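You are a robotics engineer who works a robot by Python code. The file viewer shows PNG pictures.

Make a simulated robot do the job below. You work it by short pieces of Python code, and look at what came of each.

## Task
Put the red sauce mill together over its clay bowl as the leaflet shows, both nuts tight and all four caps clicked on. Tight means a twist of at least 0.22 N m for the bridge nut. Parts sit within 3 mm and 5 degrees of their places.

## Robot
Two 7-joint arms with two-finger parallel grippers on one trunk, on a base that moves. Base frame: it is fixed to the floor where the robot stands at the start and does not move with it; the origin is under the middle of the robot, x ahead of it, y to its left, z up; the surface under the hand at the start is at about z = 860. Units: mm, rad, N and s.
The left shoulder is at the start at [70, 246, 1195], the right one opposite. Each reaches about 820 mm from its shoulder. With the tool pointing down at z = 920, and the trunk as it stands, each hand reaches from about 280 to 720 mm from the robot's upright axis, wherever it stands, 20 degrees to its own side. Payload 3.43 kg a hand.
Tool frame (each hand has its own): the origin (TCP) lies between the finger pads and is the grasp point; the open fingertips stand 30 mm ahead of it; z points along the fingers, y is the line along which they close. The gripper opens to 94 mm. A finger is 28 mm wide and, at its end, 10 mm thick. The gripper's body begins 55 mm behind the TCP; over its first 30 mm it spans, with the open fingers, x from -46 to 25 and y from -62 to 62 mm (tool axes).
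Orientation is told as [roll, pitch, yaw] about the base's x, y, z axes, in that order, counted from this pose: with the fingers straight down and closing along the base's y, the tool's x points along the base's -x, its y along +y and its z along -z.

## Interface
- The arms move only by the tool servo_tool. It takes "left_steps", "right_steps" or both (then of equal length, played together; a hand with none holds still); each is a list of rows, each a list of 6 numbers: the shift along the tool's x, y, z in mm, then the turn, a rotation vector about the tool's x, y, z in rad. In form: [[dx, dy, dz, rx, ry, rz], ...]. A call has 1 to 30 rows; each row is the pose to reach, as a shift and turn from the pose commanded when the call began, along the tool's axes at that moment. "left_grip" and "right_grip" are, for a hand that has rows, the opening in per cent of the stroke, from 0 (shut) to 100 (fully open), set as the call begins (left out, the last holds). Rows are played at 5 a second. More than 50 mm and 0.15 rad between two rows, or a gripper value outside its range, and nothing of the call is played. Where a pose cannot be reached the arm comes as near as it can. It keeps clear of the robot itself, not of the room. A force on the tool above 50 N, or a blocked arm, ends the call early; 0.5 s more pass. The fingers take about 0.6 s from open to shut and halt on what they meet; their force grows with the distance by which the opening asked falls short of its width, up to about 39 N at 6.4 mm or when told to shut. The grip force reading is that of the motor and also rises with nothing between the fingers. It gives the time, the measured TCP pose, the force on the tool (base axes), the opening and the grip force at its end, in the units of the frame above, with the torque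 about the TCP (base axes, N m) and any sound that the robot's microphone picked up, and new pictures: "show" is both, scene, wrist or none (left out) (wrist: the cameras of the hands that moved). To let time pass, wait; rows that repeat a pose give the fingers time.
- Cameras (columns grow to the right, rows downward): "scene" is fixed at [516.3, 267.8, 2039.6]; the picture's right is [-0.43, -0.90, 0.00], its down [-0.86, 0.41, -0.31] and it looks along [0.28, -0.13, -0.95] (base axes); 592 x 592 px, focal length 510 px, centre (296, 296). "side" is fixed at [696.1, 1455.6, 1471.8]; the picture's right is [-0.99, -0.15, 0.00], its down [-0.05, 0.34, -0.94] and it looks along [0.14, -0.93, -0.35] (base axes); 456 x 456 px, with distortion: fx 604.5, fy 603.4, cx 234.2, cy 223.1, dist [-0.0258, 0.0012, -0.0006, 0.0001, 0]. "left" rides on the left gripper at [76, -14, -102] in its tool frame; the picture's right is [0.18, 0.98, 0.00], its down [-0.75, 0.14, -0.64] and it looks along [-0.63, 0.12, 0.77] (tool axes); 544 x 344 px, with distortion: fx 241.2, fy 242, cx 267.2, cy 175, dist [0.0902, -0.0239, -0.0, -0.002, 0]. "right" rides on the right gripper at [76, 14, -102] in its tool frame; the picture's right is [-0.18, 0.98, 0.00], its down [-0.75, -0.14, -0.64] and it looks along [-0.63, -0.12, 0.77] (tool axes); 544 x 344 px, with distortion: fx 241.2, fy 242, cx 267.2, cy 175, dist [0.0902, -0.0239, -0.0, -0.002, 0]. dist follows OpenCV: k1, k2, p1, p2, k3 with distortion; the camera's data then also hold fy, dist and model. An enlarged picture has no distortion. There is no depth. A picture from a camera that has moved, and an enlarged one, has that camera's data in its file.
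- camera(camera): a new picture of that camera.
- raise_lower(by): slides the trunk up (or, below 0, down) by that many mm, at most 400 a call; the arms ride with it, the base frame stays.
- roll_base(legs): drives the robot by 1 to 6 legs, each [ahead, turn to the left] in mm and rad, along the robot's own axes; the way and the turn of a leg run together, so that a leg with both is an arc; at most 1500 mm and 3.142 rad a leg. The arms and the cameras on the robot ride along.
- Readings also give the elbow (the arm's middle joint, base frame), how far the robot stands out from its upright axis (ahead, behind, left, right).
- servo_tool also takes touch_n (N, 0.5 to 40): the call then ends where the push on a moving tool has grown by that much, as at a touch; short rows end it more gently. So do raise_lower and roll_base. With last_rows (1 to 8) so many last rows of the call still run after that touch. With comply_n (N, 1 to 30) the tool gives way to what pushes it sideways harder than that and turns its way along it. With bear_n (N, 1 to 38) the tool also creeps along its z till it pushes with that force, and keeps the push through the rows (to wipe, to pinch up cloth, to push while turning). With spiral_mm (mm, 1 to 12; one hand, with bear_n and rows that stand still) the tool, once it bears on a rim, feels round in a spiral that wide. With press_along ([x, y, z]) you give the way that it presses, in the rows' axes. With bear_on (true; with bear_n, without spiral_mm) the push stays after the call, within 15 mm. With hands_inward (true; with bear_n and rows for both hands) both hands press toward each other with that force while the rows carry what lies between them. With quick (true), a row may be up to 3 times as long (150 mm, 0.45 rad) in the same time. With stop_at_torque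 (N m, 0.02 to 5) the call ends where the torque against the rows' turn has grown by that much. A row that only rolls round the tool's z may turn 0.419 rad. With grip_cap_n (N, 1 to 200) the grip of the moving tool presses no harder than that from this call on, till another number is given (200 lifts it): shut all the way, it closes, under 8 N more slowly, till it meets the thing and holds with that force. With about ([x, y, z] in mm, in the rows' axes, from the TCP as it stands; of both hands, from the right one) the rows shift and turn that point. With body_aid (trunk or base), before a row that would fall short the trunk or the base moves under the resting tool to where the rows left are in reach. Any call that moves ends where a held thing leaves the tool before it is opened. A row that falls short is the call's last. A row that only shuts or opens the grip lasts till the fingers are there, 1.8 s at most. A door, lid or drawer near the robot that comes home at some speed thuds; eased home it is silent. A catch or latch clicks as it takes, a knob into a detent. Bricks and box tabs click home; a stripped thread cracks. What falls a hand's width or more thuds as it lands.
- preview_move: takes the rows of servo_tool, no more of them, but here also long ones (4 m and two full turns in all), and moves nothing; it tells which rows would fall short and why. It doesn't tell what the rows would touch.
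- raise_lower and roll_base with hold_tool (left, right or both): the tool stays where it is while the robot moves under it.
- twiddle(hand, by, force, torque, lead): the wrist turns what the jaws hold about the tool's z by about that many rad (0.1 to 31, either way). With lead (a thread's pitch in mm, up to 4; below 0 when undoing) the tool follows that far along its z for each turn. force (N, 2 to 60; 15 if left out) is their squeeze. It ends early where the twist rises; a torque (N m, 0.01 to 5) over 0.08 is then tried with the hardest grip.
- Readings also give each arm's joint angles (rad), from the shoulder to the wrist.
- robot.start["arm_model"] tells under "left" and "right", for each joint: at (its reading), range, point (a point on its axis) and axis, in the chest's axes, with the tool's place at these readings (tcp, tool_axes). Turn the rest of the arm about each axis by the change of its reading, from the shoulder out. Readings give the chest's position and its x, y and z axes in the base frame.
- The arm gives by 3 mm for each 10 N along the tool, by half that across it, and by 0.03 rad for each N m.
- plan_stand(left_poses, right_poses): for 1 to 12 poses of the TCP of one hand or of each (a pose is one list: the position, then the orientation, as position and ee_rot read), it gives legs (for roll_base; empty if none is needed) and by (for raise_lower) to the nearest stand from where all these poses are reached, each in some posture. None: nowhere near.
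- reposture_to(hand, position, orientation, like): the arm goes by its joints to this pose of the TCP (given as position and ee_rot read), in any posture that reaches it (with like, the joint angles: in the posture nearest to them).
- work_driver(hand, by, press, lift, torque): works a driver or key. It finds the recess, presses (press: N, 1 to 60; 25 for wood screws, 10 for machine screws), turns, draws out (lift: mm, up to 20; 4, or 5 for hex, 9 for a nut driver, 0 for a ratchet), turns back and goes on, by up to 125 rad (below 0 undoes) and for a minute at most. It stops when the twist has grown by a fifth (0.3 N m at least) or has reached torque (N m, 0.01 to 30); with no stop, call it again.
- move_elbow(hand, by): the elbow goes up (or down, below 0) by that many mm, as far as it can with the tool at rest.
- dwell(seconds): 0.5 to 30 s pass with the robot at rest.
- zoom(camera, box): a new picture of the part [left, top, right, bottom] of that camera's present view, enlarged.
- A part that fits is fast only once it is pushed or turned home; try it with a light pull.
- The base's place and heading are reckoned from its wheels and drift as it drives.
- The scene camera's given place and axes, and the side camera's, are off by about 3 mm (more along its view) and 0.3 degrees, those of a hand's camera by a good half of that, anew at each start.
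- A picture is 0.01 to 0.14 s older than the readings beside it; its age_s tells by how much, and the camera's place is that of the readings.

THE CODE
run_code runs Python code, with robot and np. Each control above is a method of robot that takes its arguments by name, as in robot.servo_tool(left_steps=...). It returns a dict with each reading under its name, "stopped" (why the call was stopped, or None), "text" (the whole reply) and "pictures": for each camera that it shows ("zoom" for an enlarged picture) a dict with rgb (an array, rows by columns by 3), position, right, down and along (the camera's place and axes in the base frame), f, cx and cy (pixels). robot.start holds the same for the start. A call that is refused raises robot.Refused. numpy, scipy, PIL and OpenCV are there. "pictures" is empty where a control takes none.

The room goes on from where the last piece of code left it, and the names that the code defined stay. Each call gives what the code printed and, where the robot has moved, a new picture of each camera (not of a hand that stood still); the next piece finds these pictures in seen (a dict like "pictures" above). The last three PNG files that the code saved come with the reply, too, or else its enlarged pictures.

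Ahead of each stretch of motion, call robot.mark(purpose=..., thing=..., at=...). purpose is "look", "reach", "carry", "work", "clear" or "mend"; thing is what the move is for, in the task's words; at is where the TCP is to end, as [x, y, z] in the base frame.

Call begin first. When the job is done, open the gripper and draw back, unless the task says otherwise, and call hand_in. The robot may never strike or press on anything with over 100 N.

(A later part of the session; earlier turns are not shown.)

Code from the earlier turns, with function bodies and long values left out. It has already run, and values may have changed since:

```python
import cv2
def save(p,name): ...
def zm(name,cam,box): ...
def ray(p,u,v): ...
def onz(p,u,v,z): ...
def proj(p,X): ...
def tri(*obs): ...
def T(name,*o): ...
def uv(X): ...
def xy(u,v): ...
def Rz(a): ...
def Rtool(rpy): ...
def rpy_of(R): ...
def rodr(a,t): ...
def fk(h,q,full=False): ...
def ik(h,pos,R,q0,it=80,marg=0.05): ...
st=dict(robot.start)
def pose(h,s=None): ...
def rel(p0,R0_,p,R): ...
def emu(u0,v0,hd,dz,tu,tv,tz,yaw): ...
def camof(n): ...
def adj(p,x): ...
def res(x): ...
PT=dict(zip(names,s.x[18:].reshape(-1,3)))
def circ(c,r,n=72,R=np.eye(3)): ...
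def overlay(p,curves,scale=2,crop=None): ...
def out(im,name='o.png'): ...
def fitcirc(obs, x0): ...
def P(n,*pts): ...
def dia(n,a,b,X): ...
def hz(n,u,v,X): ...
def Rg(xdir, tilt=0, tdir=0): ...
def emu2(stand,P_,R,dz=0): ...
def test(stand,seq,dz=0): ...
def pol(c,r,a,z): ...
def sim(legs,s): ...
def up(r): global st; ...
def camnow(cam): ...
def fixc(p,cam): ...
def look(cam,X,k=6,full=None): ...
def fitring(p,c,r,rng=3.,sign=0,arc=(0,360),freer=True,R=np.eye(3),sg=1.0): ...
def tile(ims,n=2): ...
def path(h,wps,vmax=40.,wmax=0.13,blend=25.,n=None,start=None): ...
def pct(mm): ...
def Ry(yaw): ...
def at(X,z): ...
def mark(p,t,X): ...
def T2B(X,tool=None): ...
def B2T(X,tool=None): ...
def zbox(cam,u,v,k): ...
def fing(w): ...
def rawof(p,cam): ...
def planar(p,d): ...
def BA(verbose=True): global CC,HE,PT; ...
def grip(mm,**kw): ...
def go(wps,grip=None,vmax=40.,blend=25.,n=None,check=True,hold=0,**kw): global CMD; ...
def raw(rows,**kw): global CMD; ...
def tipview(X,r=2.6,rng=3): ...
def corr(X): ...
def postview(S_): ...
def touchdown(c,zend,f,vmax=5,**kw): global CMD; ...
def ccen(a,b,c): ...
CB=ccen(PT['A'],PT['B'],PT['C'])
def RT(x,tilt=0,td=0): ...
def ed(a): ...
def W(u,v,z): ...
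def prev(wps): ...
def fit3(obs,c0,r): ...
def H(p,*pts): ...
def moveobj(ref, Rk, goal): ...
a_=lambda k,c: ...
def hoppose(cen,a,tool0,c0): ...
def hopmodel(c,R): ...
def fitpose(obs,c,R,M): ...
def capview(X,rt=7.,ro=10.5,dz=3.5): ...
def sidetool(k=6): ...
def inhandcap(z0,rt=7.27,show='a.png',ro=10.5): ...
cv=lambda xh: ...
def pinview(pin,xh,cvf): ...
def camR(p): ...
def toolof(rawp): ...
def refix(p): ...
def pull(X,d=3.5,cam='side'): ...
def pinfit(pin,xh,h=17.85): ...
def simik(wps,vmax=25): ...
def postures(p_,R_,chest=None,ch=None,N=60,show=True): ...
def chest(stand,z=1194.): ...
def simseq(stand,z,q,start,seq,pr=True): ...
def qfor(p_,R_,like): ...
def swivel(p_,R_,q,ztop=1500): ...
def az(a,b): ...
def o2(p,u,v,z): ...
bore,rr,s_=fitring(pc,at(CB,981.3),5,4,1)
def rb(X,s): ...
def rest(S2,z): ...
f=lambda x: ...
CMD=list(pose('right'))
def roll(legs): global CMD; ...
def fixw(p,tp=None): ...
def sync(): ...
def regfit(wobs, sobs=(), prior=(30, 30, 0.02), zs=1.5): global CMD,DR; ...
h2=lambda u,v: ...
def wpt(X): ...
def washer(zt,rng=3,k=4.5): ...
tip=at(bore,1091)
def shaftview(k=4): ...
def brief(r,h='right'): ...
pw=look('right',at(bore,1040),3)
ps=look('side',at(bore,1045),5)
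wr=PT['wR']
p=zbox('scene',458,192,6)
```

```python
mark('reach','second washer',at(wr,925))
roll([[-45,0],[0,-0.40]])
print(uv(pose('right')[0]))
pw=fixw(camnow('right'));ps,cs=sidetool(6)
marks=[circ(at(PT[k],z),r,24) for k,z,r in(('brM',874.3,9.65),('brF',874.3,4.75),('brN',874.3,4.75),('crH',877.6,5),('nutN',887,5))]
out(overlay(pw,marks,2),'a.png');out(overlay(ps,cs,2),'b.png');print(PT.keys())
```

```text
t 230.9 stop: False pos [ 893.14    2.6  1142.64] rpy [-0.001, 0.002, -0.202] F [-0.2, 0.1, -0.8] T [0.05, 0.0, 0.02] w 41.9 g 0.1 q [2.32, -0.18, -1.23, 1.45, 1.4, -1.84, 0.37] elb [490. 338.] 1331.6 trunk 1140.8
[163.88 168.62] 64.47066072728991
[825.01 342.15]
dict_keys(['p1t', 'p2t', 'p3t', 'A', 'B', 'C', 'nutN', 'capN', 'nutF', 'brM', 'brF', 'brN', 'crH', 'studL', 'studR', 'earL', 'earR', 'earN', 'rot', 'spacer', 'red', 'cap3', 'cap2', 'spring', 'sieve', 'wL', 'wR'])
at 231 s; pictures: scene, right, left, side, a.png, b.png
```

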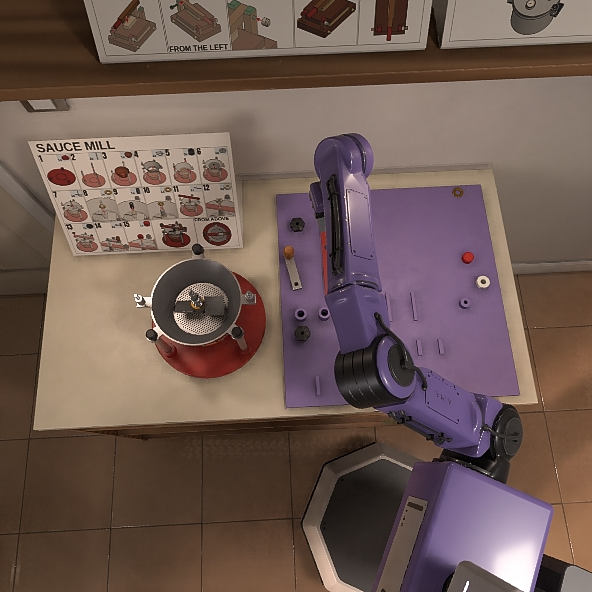

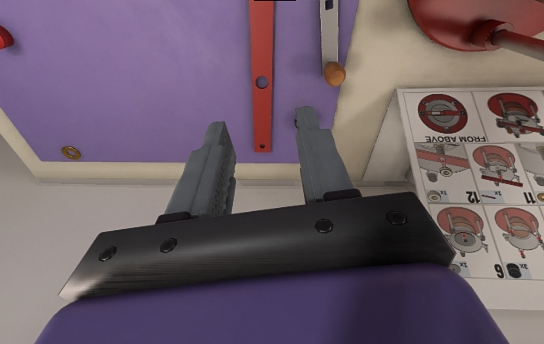

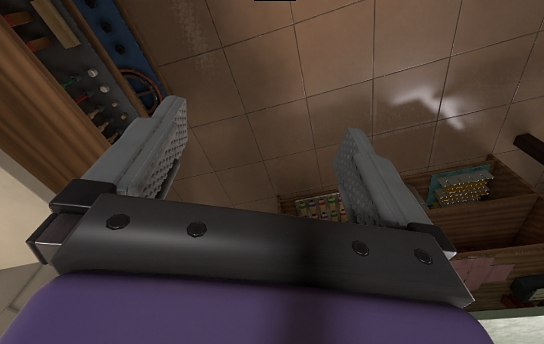

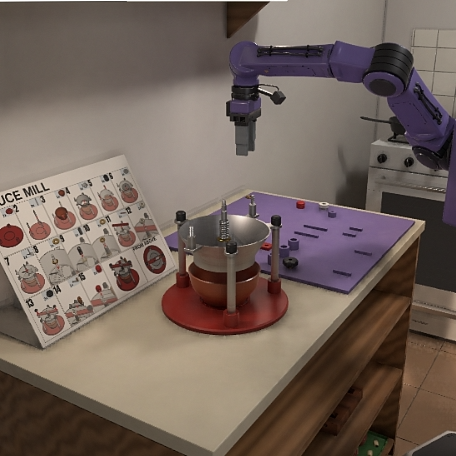

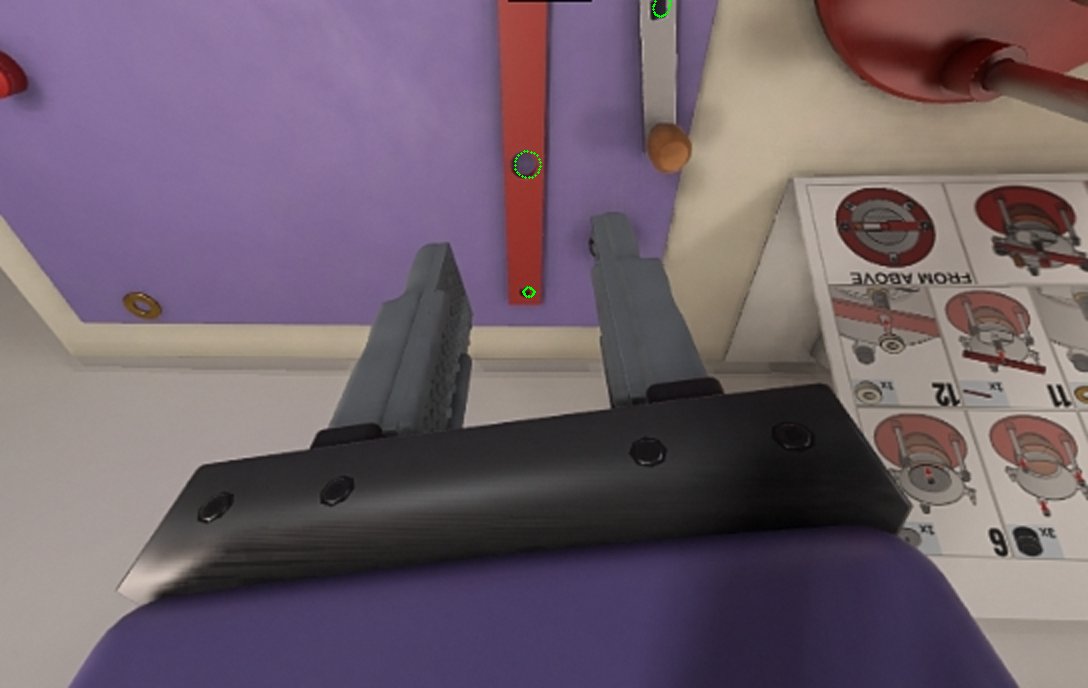

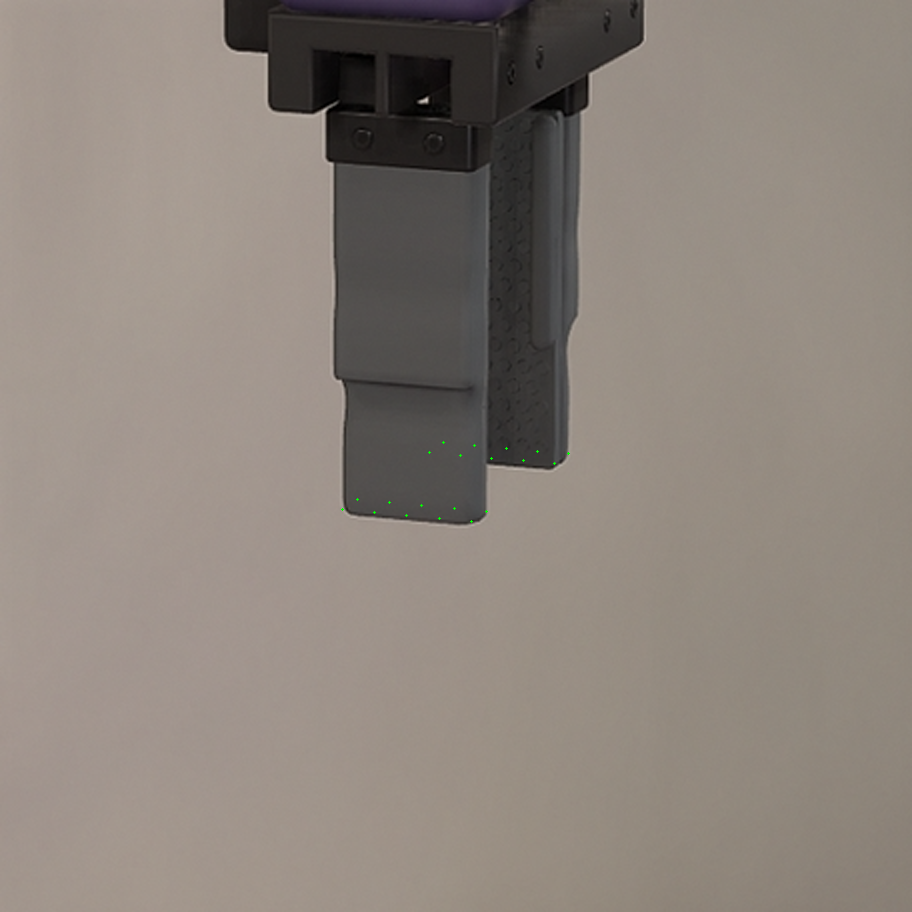

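```python
p1=zbox('scene',195,220,6);p2=zbox('scene',115,225,6);p3=zbox('scene',197,300,4.2)
out(overlay(p1,[],2),'a.png');out(overlay(p2,[],2),'b.png');out(overlay(p3,[],2),'c.png')
simik([(W(940,80,985),RT(183)),(at(wr,925),RT(178))])
```

```text
[839. 310.] 1124 [ 2.3  -0.13 -1.28  1.53  1.38 -1.77  0.25] 0.0 [504. 331.] 1329
[856. 272.] 1101 [ 2.27 -0.05 -1.31  1.56  1.38 -1.7   0.14] 0.0 [526. 326.] 1322
[872. 234.] 1078 [ 2.24  0.04 -1.34  1.56  1.37 -1.64  0.04] 0.0 [551. 317.] 1315
[889. 196.] 1055 [ 2.21  0.14 -1.36  1.54  1.38 -1.59 -0.05] 0.0 [577. 305.] 1305
[906. 158.] 1032 [ 2.18  0.25 -1.37  1.5   1.39 -1.55 -0.12] 0.0 [605. 288.] 1293
[923. 120.] 1009 [ 2.16  0.38 -1.38  1.43  1.39 -1.52 -0.17] 0.0 [631. 266.] 1279
[940.  82.] 986 [ 2.13  0.52 -1.37  1.33  1.4  -1.5  -0.19] 0.0 [656. 239.] 1261
[965.  49.] 963 [ 2.09  0.68 -1.35  1.16  1.4  -1.51 -0.16] 0.0 [679. 204.] 1237
[991.  16.] 941 [ 2.03  0.87 -1.3   0.92  1.39 -1.54 -0.07] 0.0 [697. 160.] 1206
[1010.   -7.] 925 [ 1.95  1.04 -1.22  0.66  1.38 -1.59  0.04] 0.1 [705. 119.] 1176
at 231 s; pictures: a.png, b.png, c.png
```

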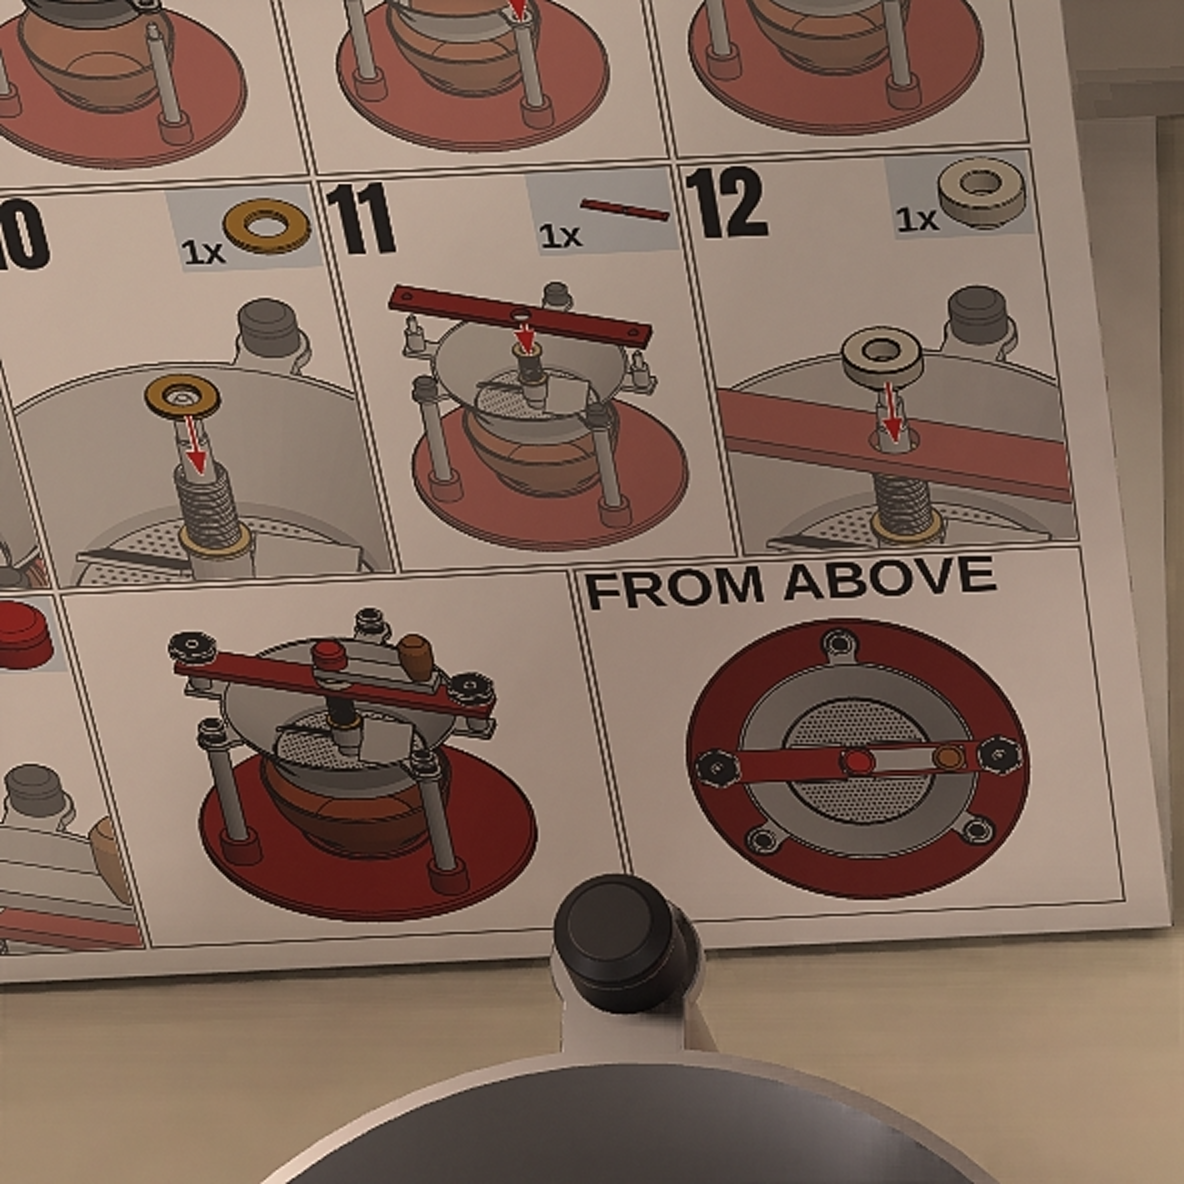

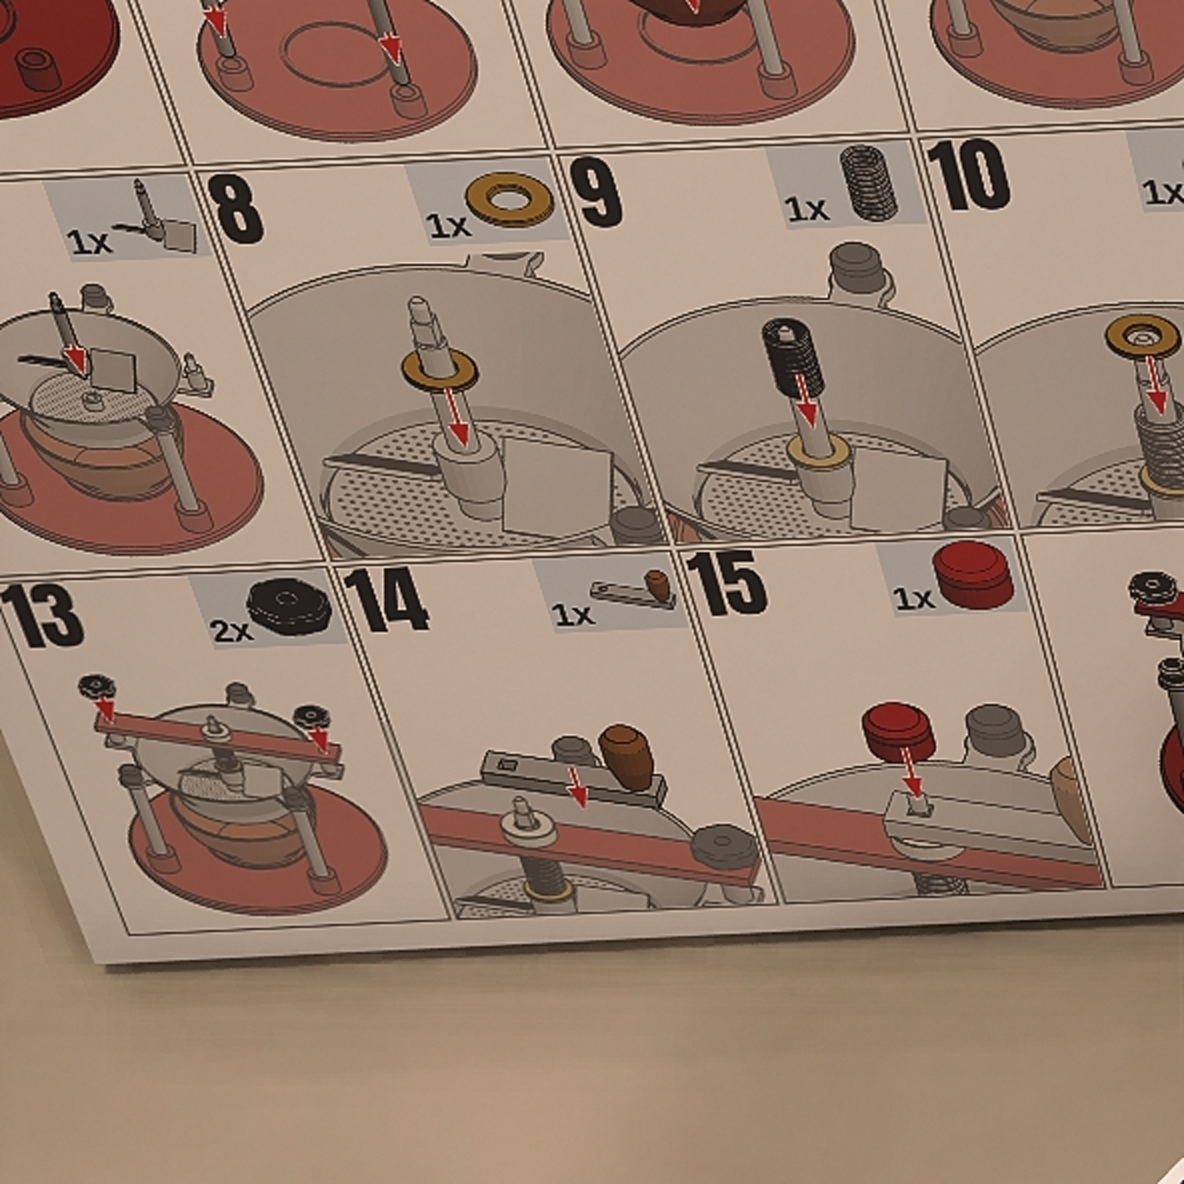

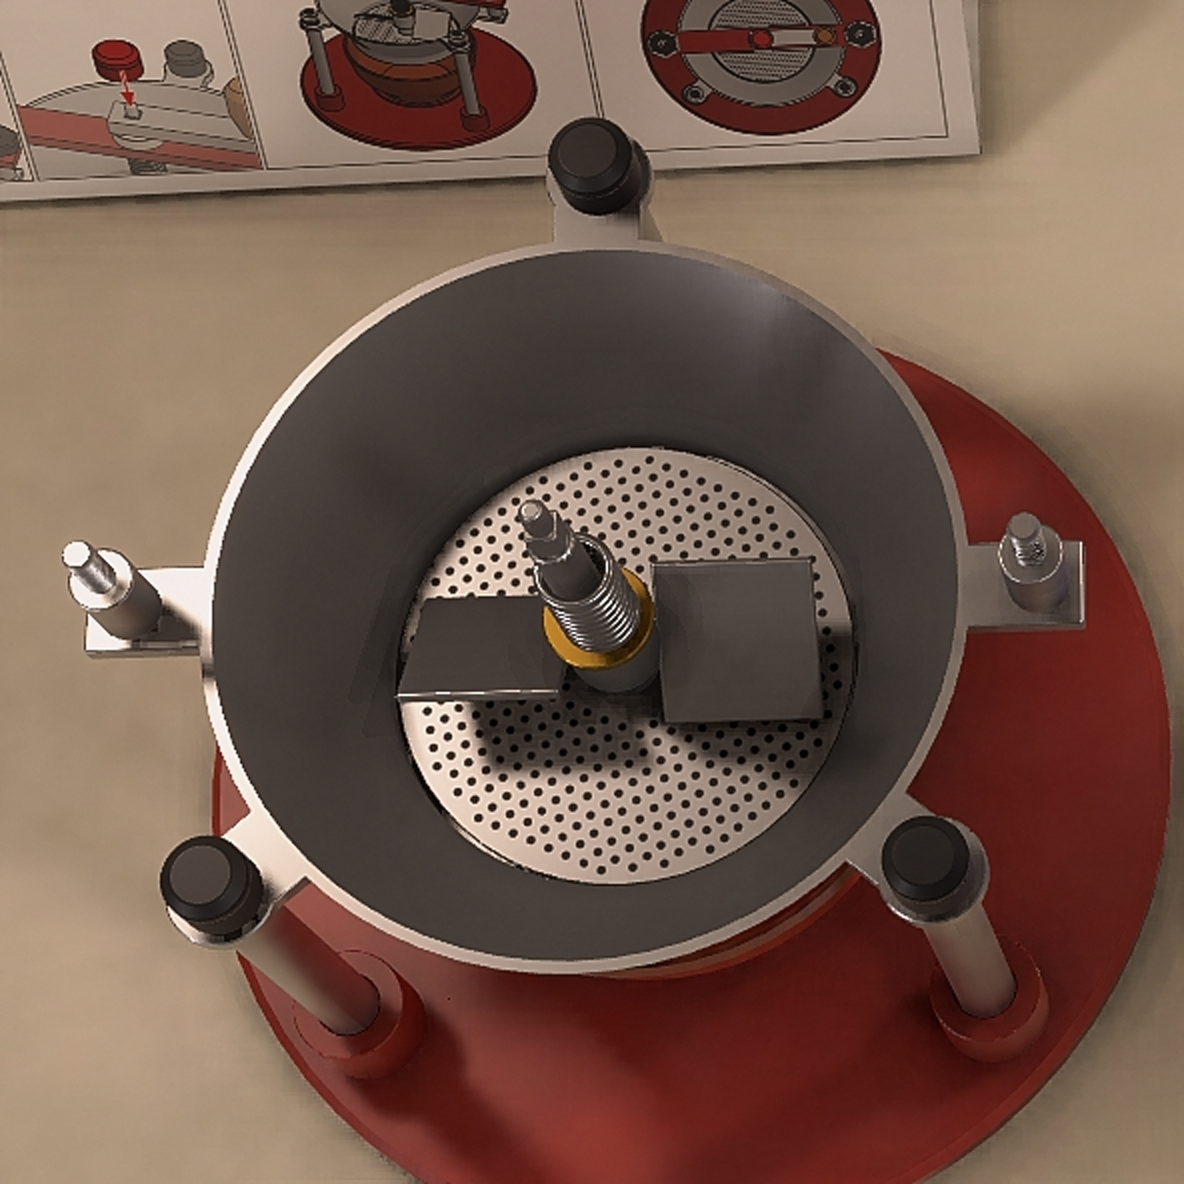

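```python
mark('reach','second washer',at(wr,897))
go([(W(940,80,985),RT(183)),(at(wr,925),RT(178))],vmax=42)
zt=pose('right')[0][2]-1.5-869.6;print(zt)
w1=washer(zt,rng=5)
```

```text
t 234.1 stop: False pos [ 929.84 -390.6   927.36] rpy [-0.001, -0.0, -0.426] F [-0.7, -0.4, -0.4] T [0.02, -0.01, 0.0] w 41.9 g 0.1 q [1.95, 1.03, -1.18, 0.64, 1.34, -1.59, 0.07] elb [705. 124.] 1176.0 trunk 1140.7
   err [-1.36  0.52  2.36] [-0.0009, 0.0003, -0.001]
56.25606503856932
hole [-1.28 -0.23 56.26] 6.66 0.87
outer [-1.37 -0.31 56.26] 0.62
at 234 s; pictures: scene, right, side, a.png
```

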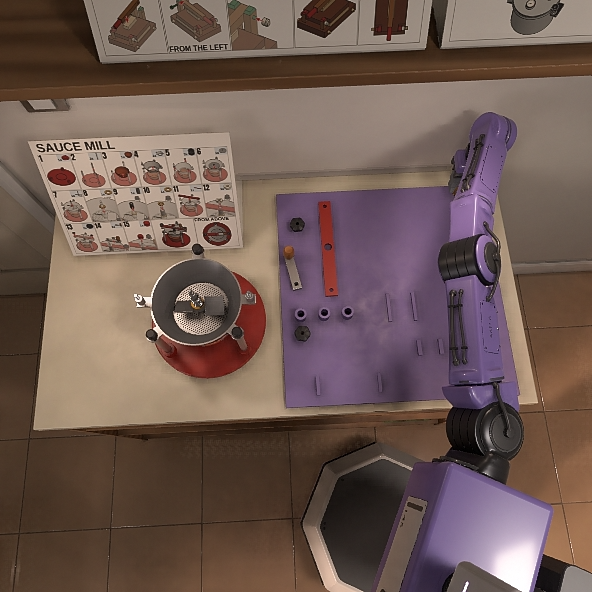

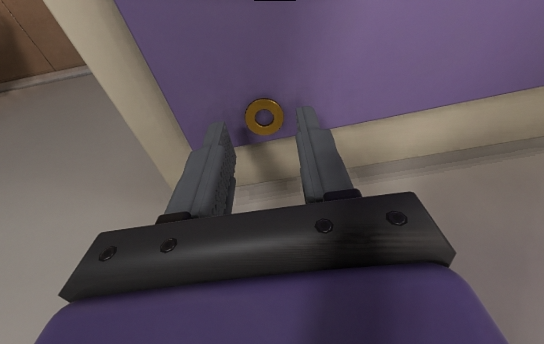

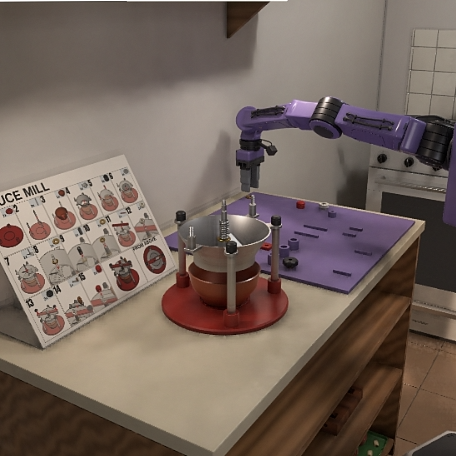

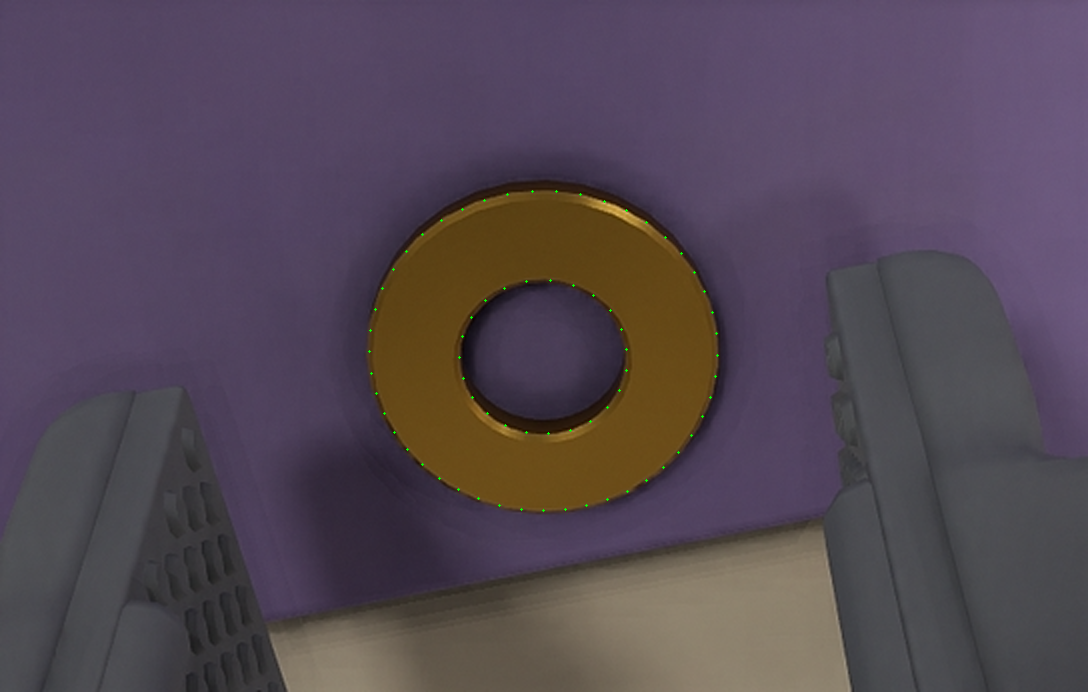

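```python
c=corr(T2B(w1[0])[0]);print(c)
touchdown(c,891,3,vmax=8)
w2=washer(27.3)
```

```text
[ 932.31 -392.02  868.74]
t 236.2 stop: True pos [ 933.3  -391.4   900.58] rpy [-0.001, -0.003, -0.426] F [-0.5, -0.1, -0.2] T [0.01, -0.02, 0.01] w 41.9 g 0.1 q [1.83, 1.09, -1.06, 0.56, 1.32, -1.57, 0.09] elb [706. 116.] 1153.1 trunk 1140.6
   > stopped in row 7 (right hand): the force on the tool changed by as much as was asked; the commanded pose now lies on the row's line, as far along as the tool got
   (cmd rebased)
hole [ 3.13 -0.79 27.3 ] 6.64 0.77
outer [ 3.34 -1.02 27.3 ] 0.74
at 236 s; pictures: scene, right, side, a.png
```

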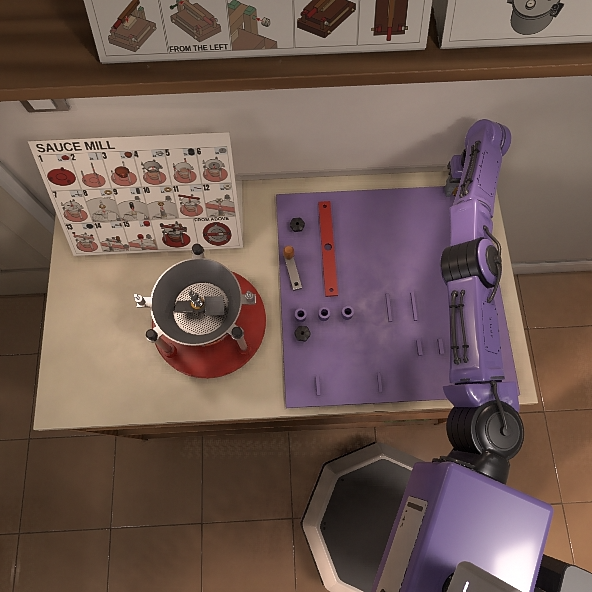

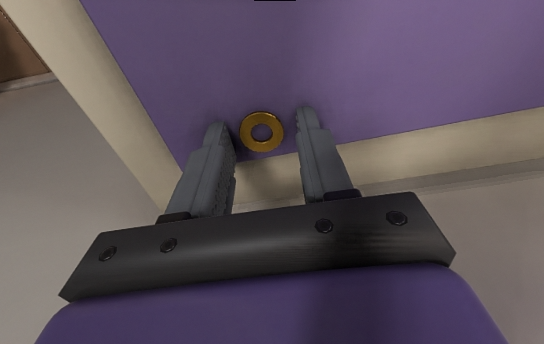

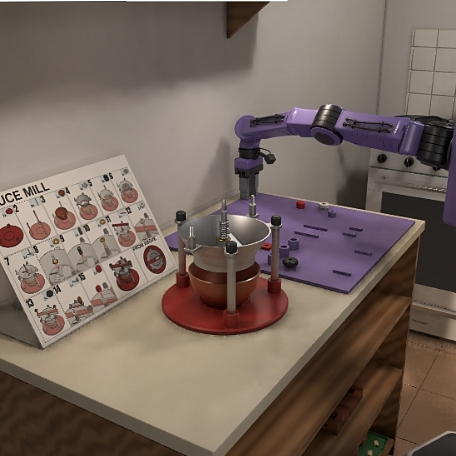

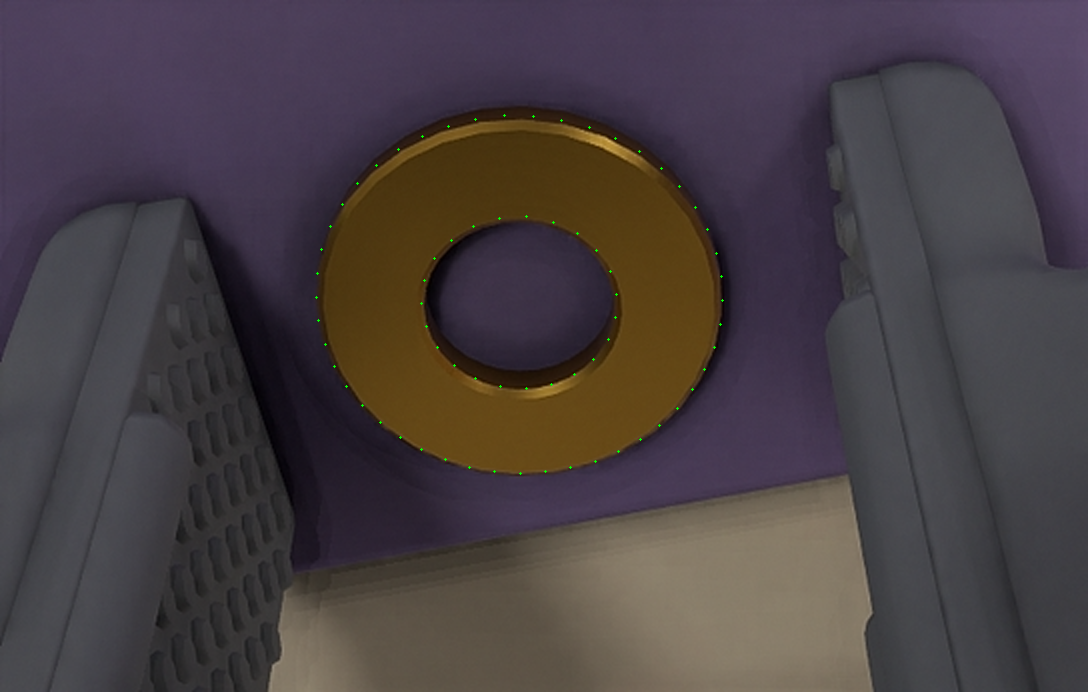

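```python
c=T2B([2.0,-0.8,0])[0]+(CMD[0]-pose('right')[0])*[1,1,0]
go([(at(c,899.0),None)],n=2,hold=1)
w2=washer(27.6)
```

```text
t 236.9 stop: False pos [ 931.22 -390.71  901.67] rpy [-0.001, -0.004, -0.427] F [2.3, 0.1, 2.3] T [0.03, -0.01, -0.01] w 41.9 g 0.0 q [1.85, 1.08, -1.07, 0.58, 1.32, -1.55, 0.07] elb [708. 116.] 1157.6 trunk 1140.7
   err [1.07 1.22 2.67] [-0.0023, -0.0037, -0.0016]
hole [ 1.55 -0.68 27.6 ] 6.65 0.78
outer [ 1.74 -0.95 27.6 ] 0.72
at 237 s; pictures: scene, side, a.png
```

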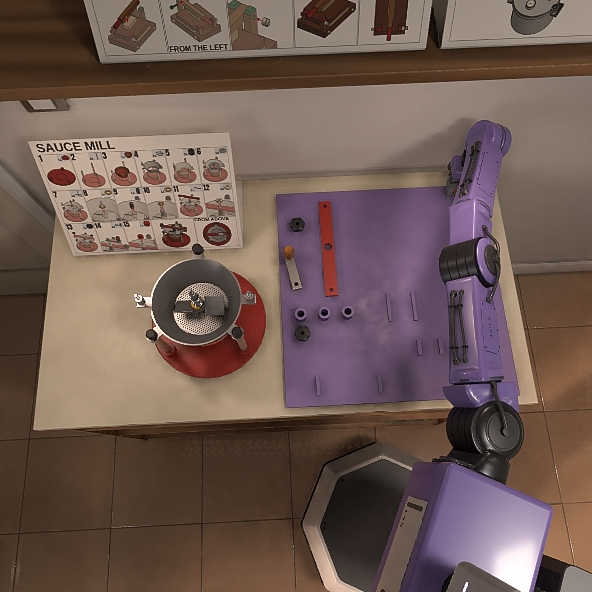

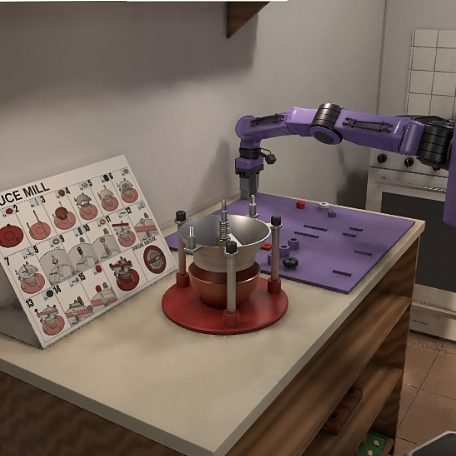

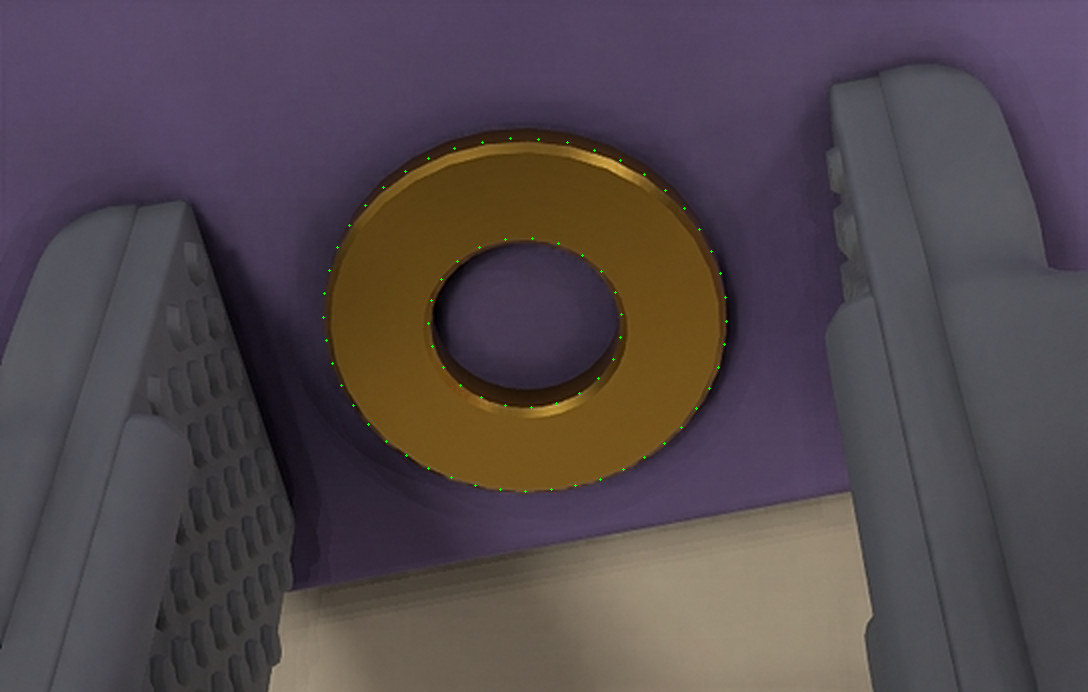

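```python
grip(0,grip_cap_n=20)
w3=washer(27.8)
```

```text
t 238.1 stop: False pos [ 929.69 -391.26  899.68] rpy [-0.003, -0.001, -0.428] F [-1.2, -1.1, 2.8] T [0.04, 0.02, -0.01] w 27.3 g 17.9 q [1.85, 1.07, -1.07, 0.59, 1.31, -1.55, 0.07] elb [708. 116.] 1157.6 trunk 1140.7
hole [-0.07  0.26 27.8 ] 6.64 0.79
outer [ 0.03  0.05 27.8 ] 0.75
at 238 s; pictures: scene, right, side, a.png
```

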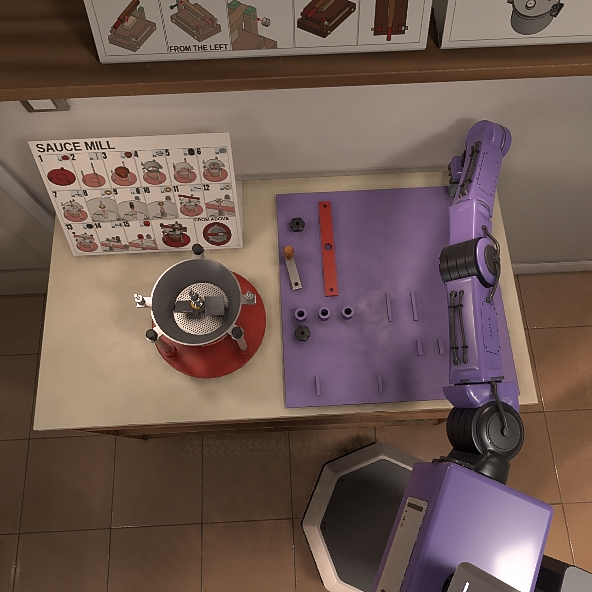

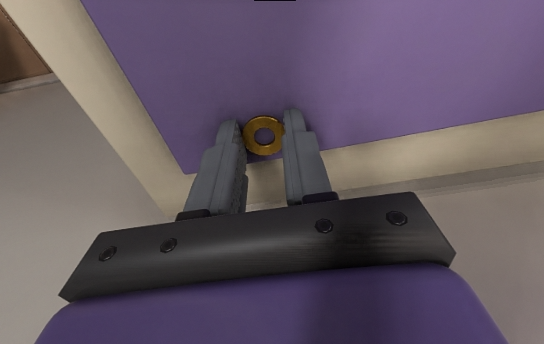

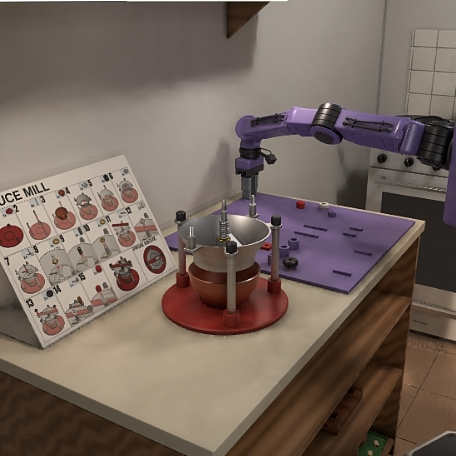

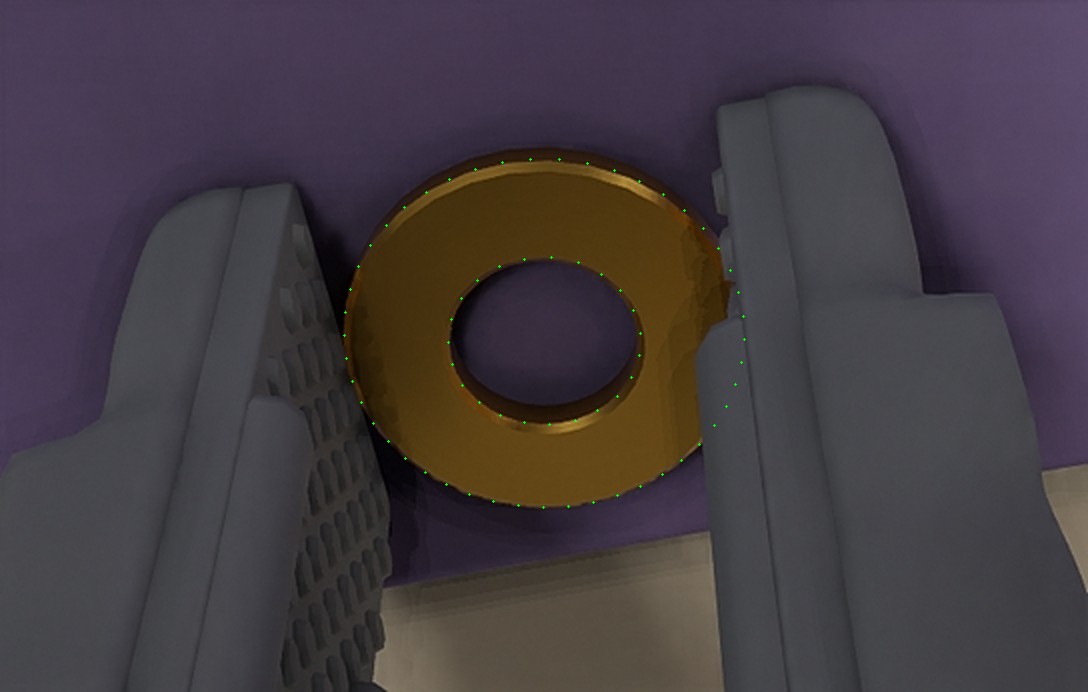

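```python
mark('carry','second washer',at(tip,1140))
go([(at(CMD[0],925)+W(-6,4,0)-W(0,0,0),None),(W(940,80,990),RT(183)),(W(825,342,1145),RT(191))],vmax=38)
w4=washer(27.8)
print(uv(wpt(st['chest position'])))
```

```text
t 241.6 stop: False pos [ 894.49    3.66 1143.8 ] rpy [0.005, 0.001, -0.203] F [-0.2, 0.3, 0.5] T [0.02, 0.02, -0.04] w 27.3 g 17.5 q [2.35, -0.16, -1.19, 1.46, 1.35, -1.8, 0.37] elb [487. 327.] 1339.4 trunk 1140.7
   err [ 1.42  1.2  -1.2 ] [0.0048, 0.0, -0.005]
hole [ 0.14  0.03 27.8 ] 6.67 0.85
outer [ 0.23 -0.06 27.8 ] 0.86
[160.64 172.04]
at 242 s; pictures: scene, right, side, a.png
```

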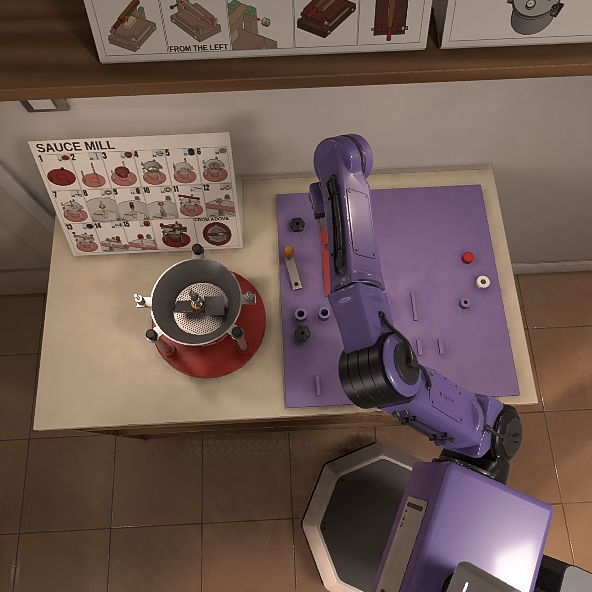

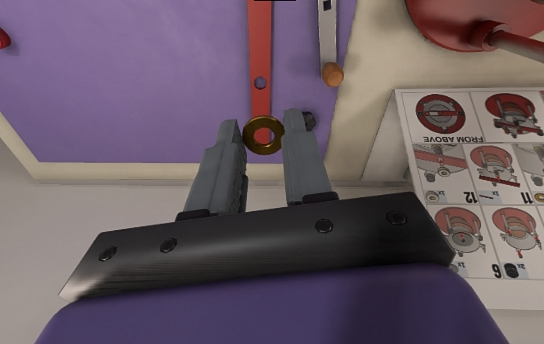

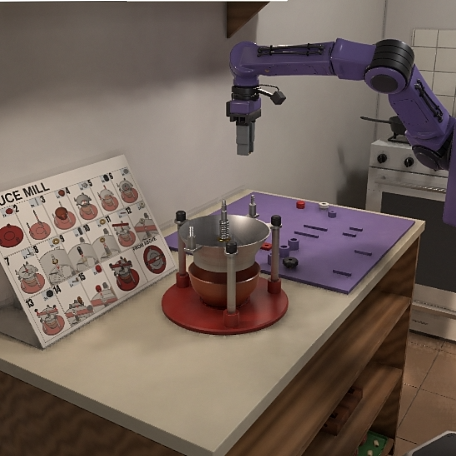

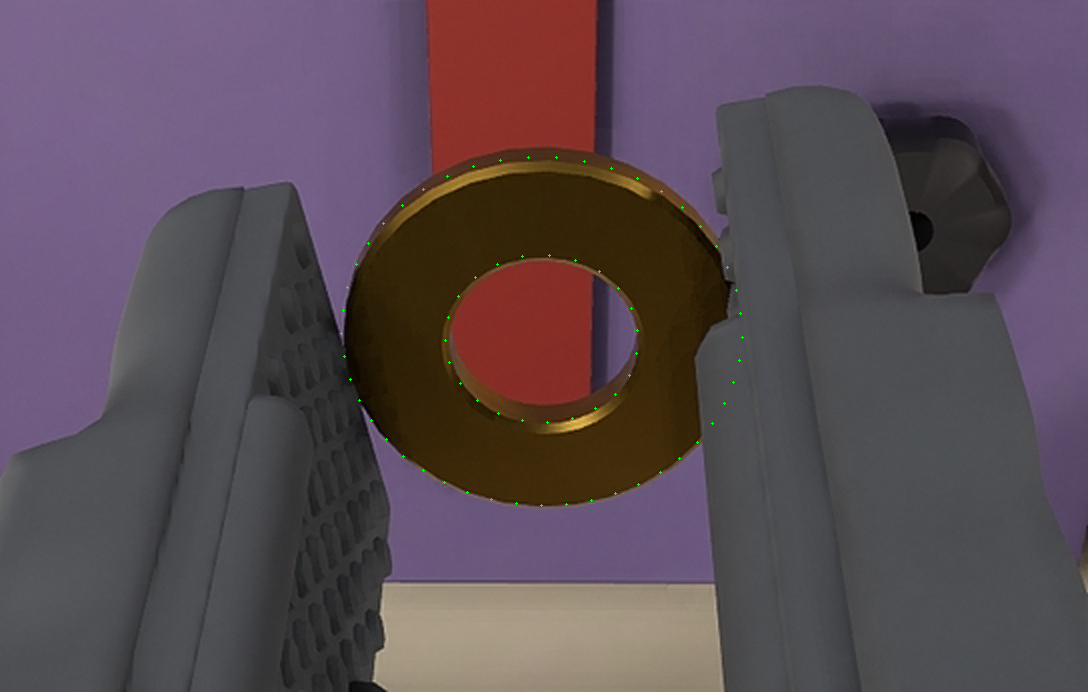

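```python
roll([[0,0.40],[45,0]])
print(uv(wpt(st['chest position'])),uv(pose('right')[0]),pose('right')[0])
pw,ps=shaftview()
pf=fixw(camnow('right'));out(overlay(pf,[circ(at(PT[k],1070),4,16) for k in('studL','studR')]+[circ(tip,3.5,12),circ(at(CB,1026),88,90)],2),'b.png');print(PT['studL'],PT['studR'],tip)
```

```text
t 244.6 stop: False pos [ 896.15  320.74 1142.99] rpy [-0.002, -0.003, 0.209] F [-0.3, -0.2, -0.2] T [-0.02, 0.01, -0.01] w 27.3 g 17.4 q [2.35, -0.16, -1.19, 1.46, 1.34, -1.8, 0.37] elb [405. 490.] 1338.5 trunk 1141.2
[166.13 214.41] 87.7900429891144
[162.81 217.88] [706.77 637.52] [ 896.15  320.74 1142.99]
[928.29 -85.96 976.56] [ 856.58 -299.38  976.04] [ 892.95  318.43 1091.  ]
at 245 s; pictures: scene, right, left, side, a.png, c.png, b.png
```

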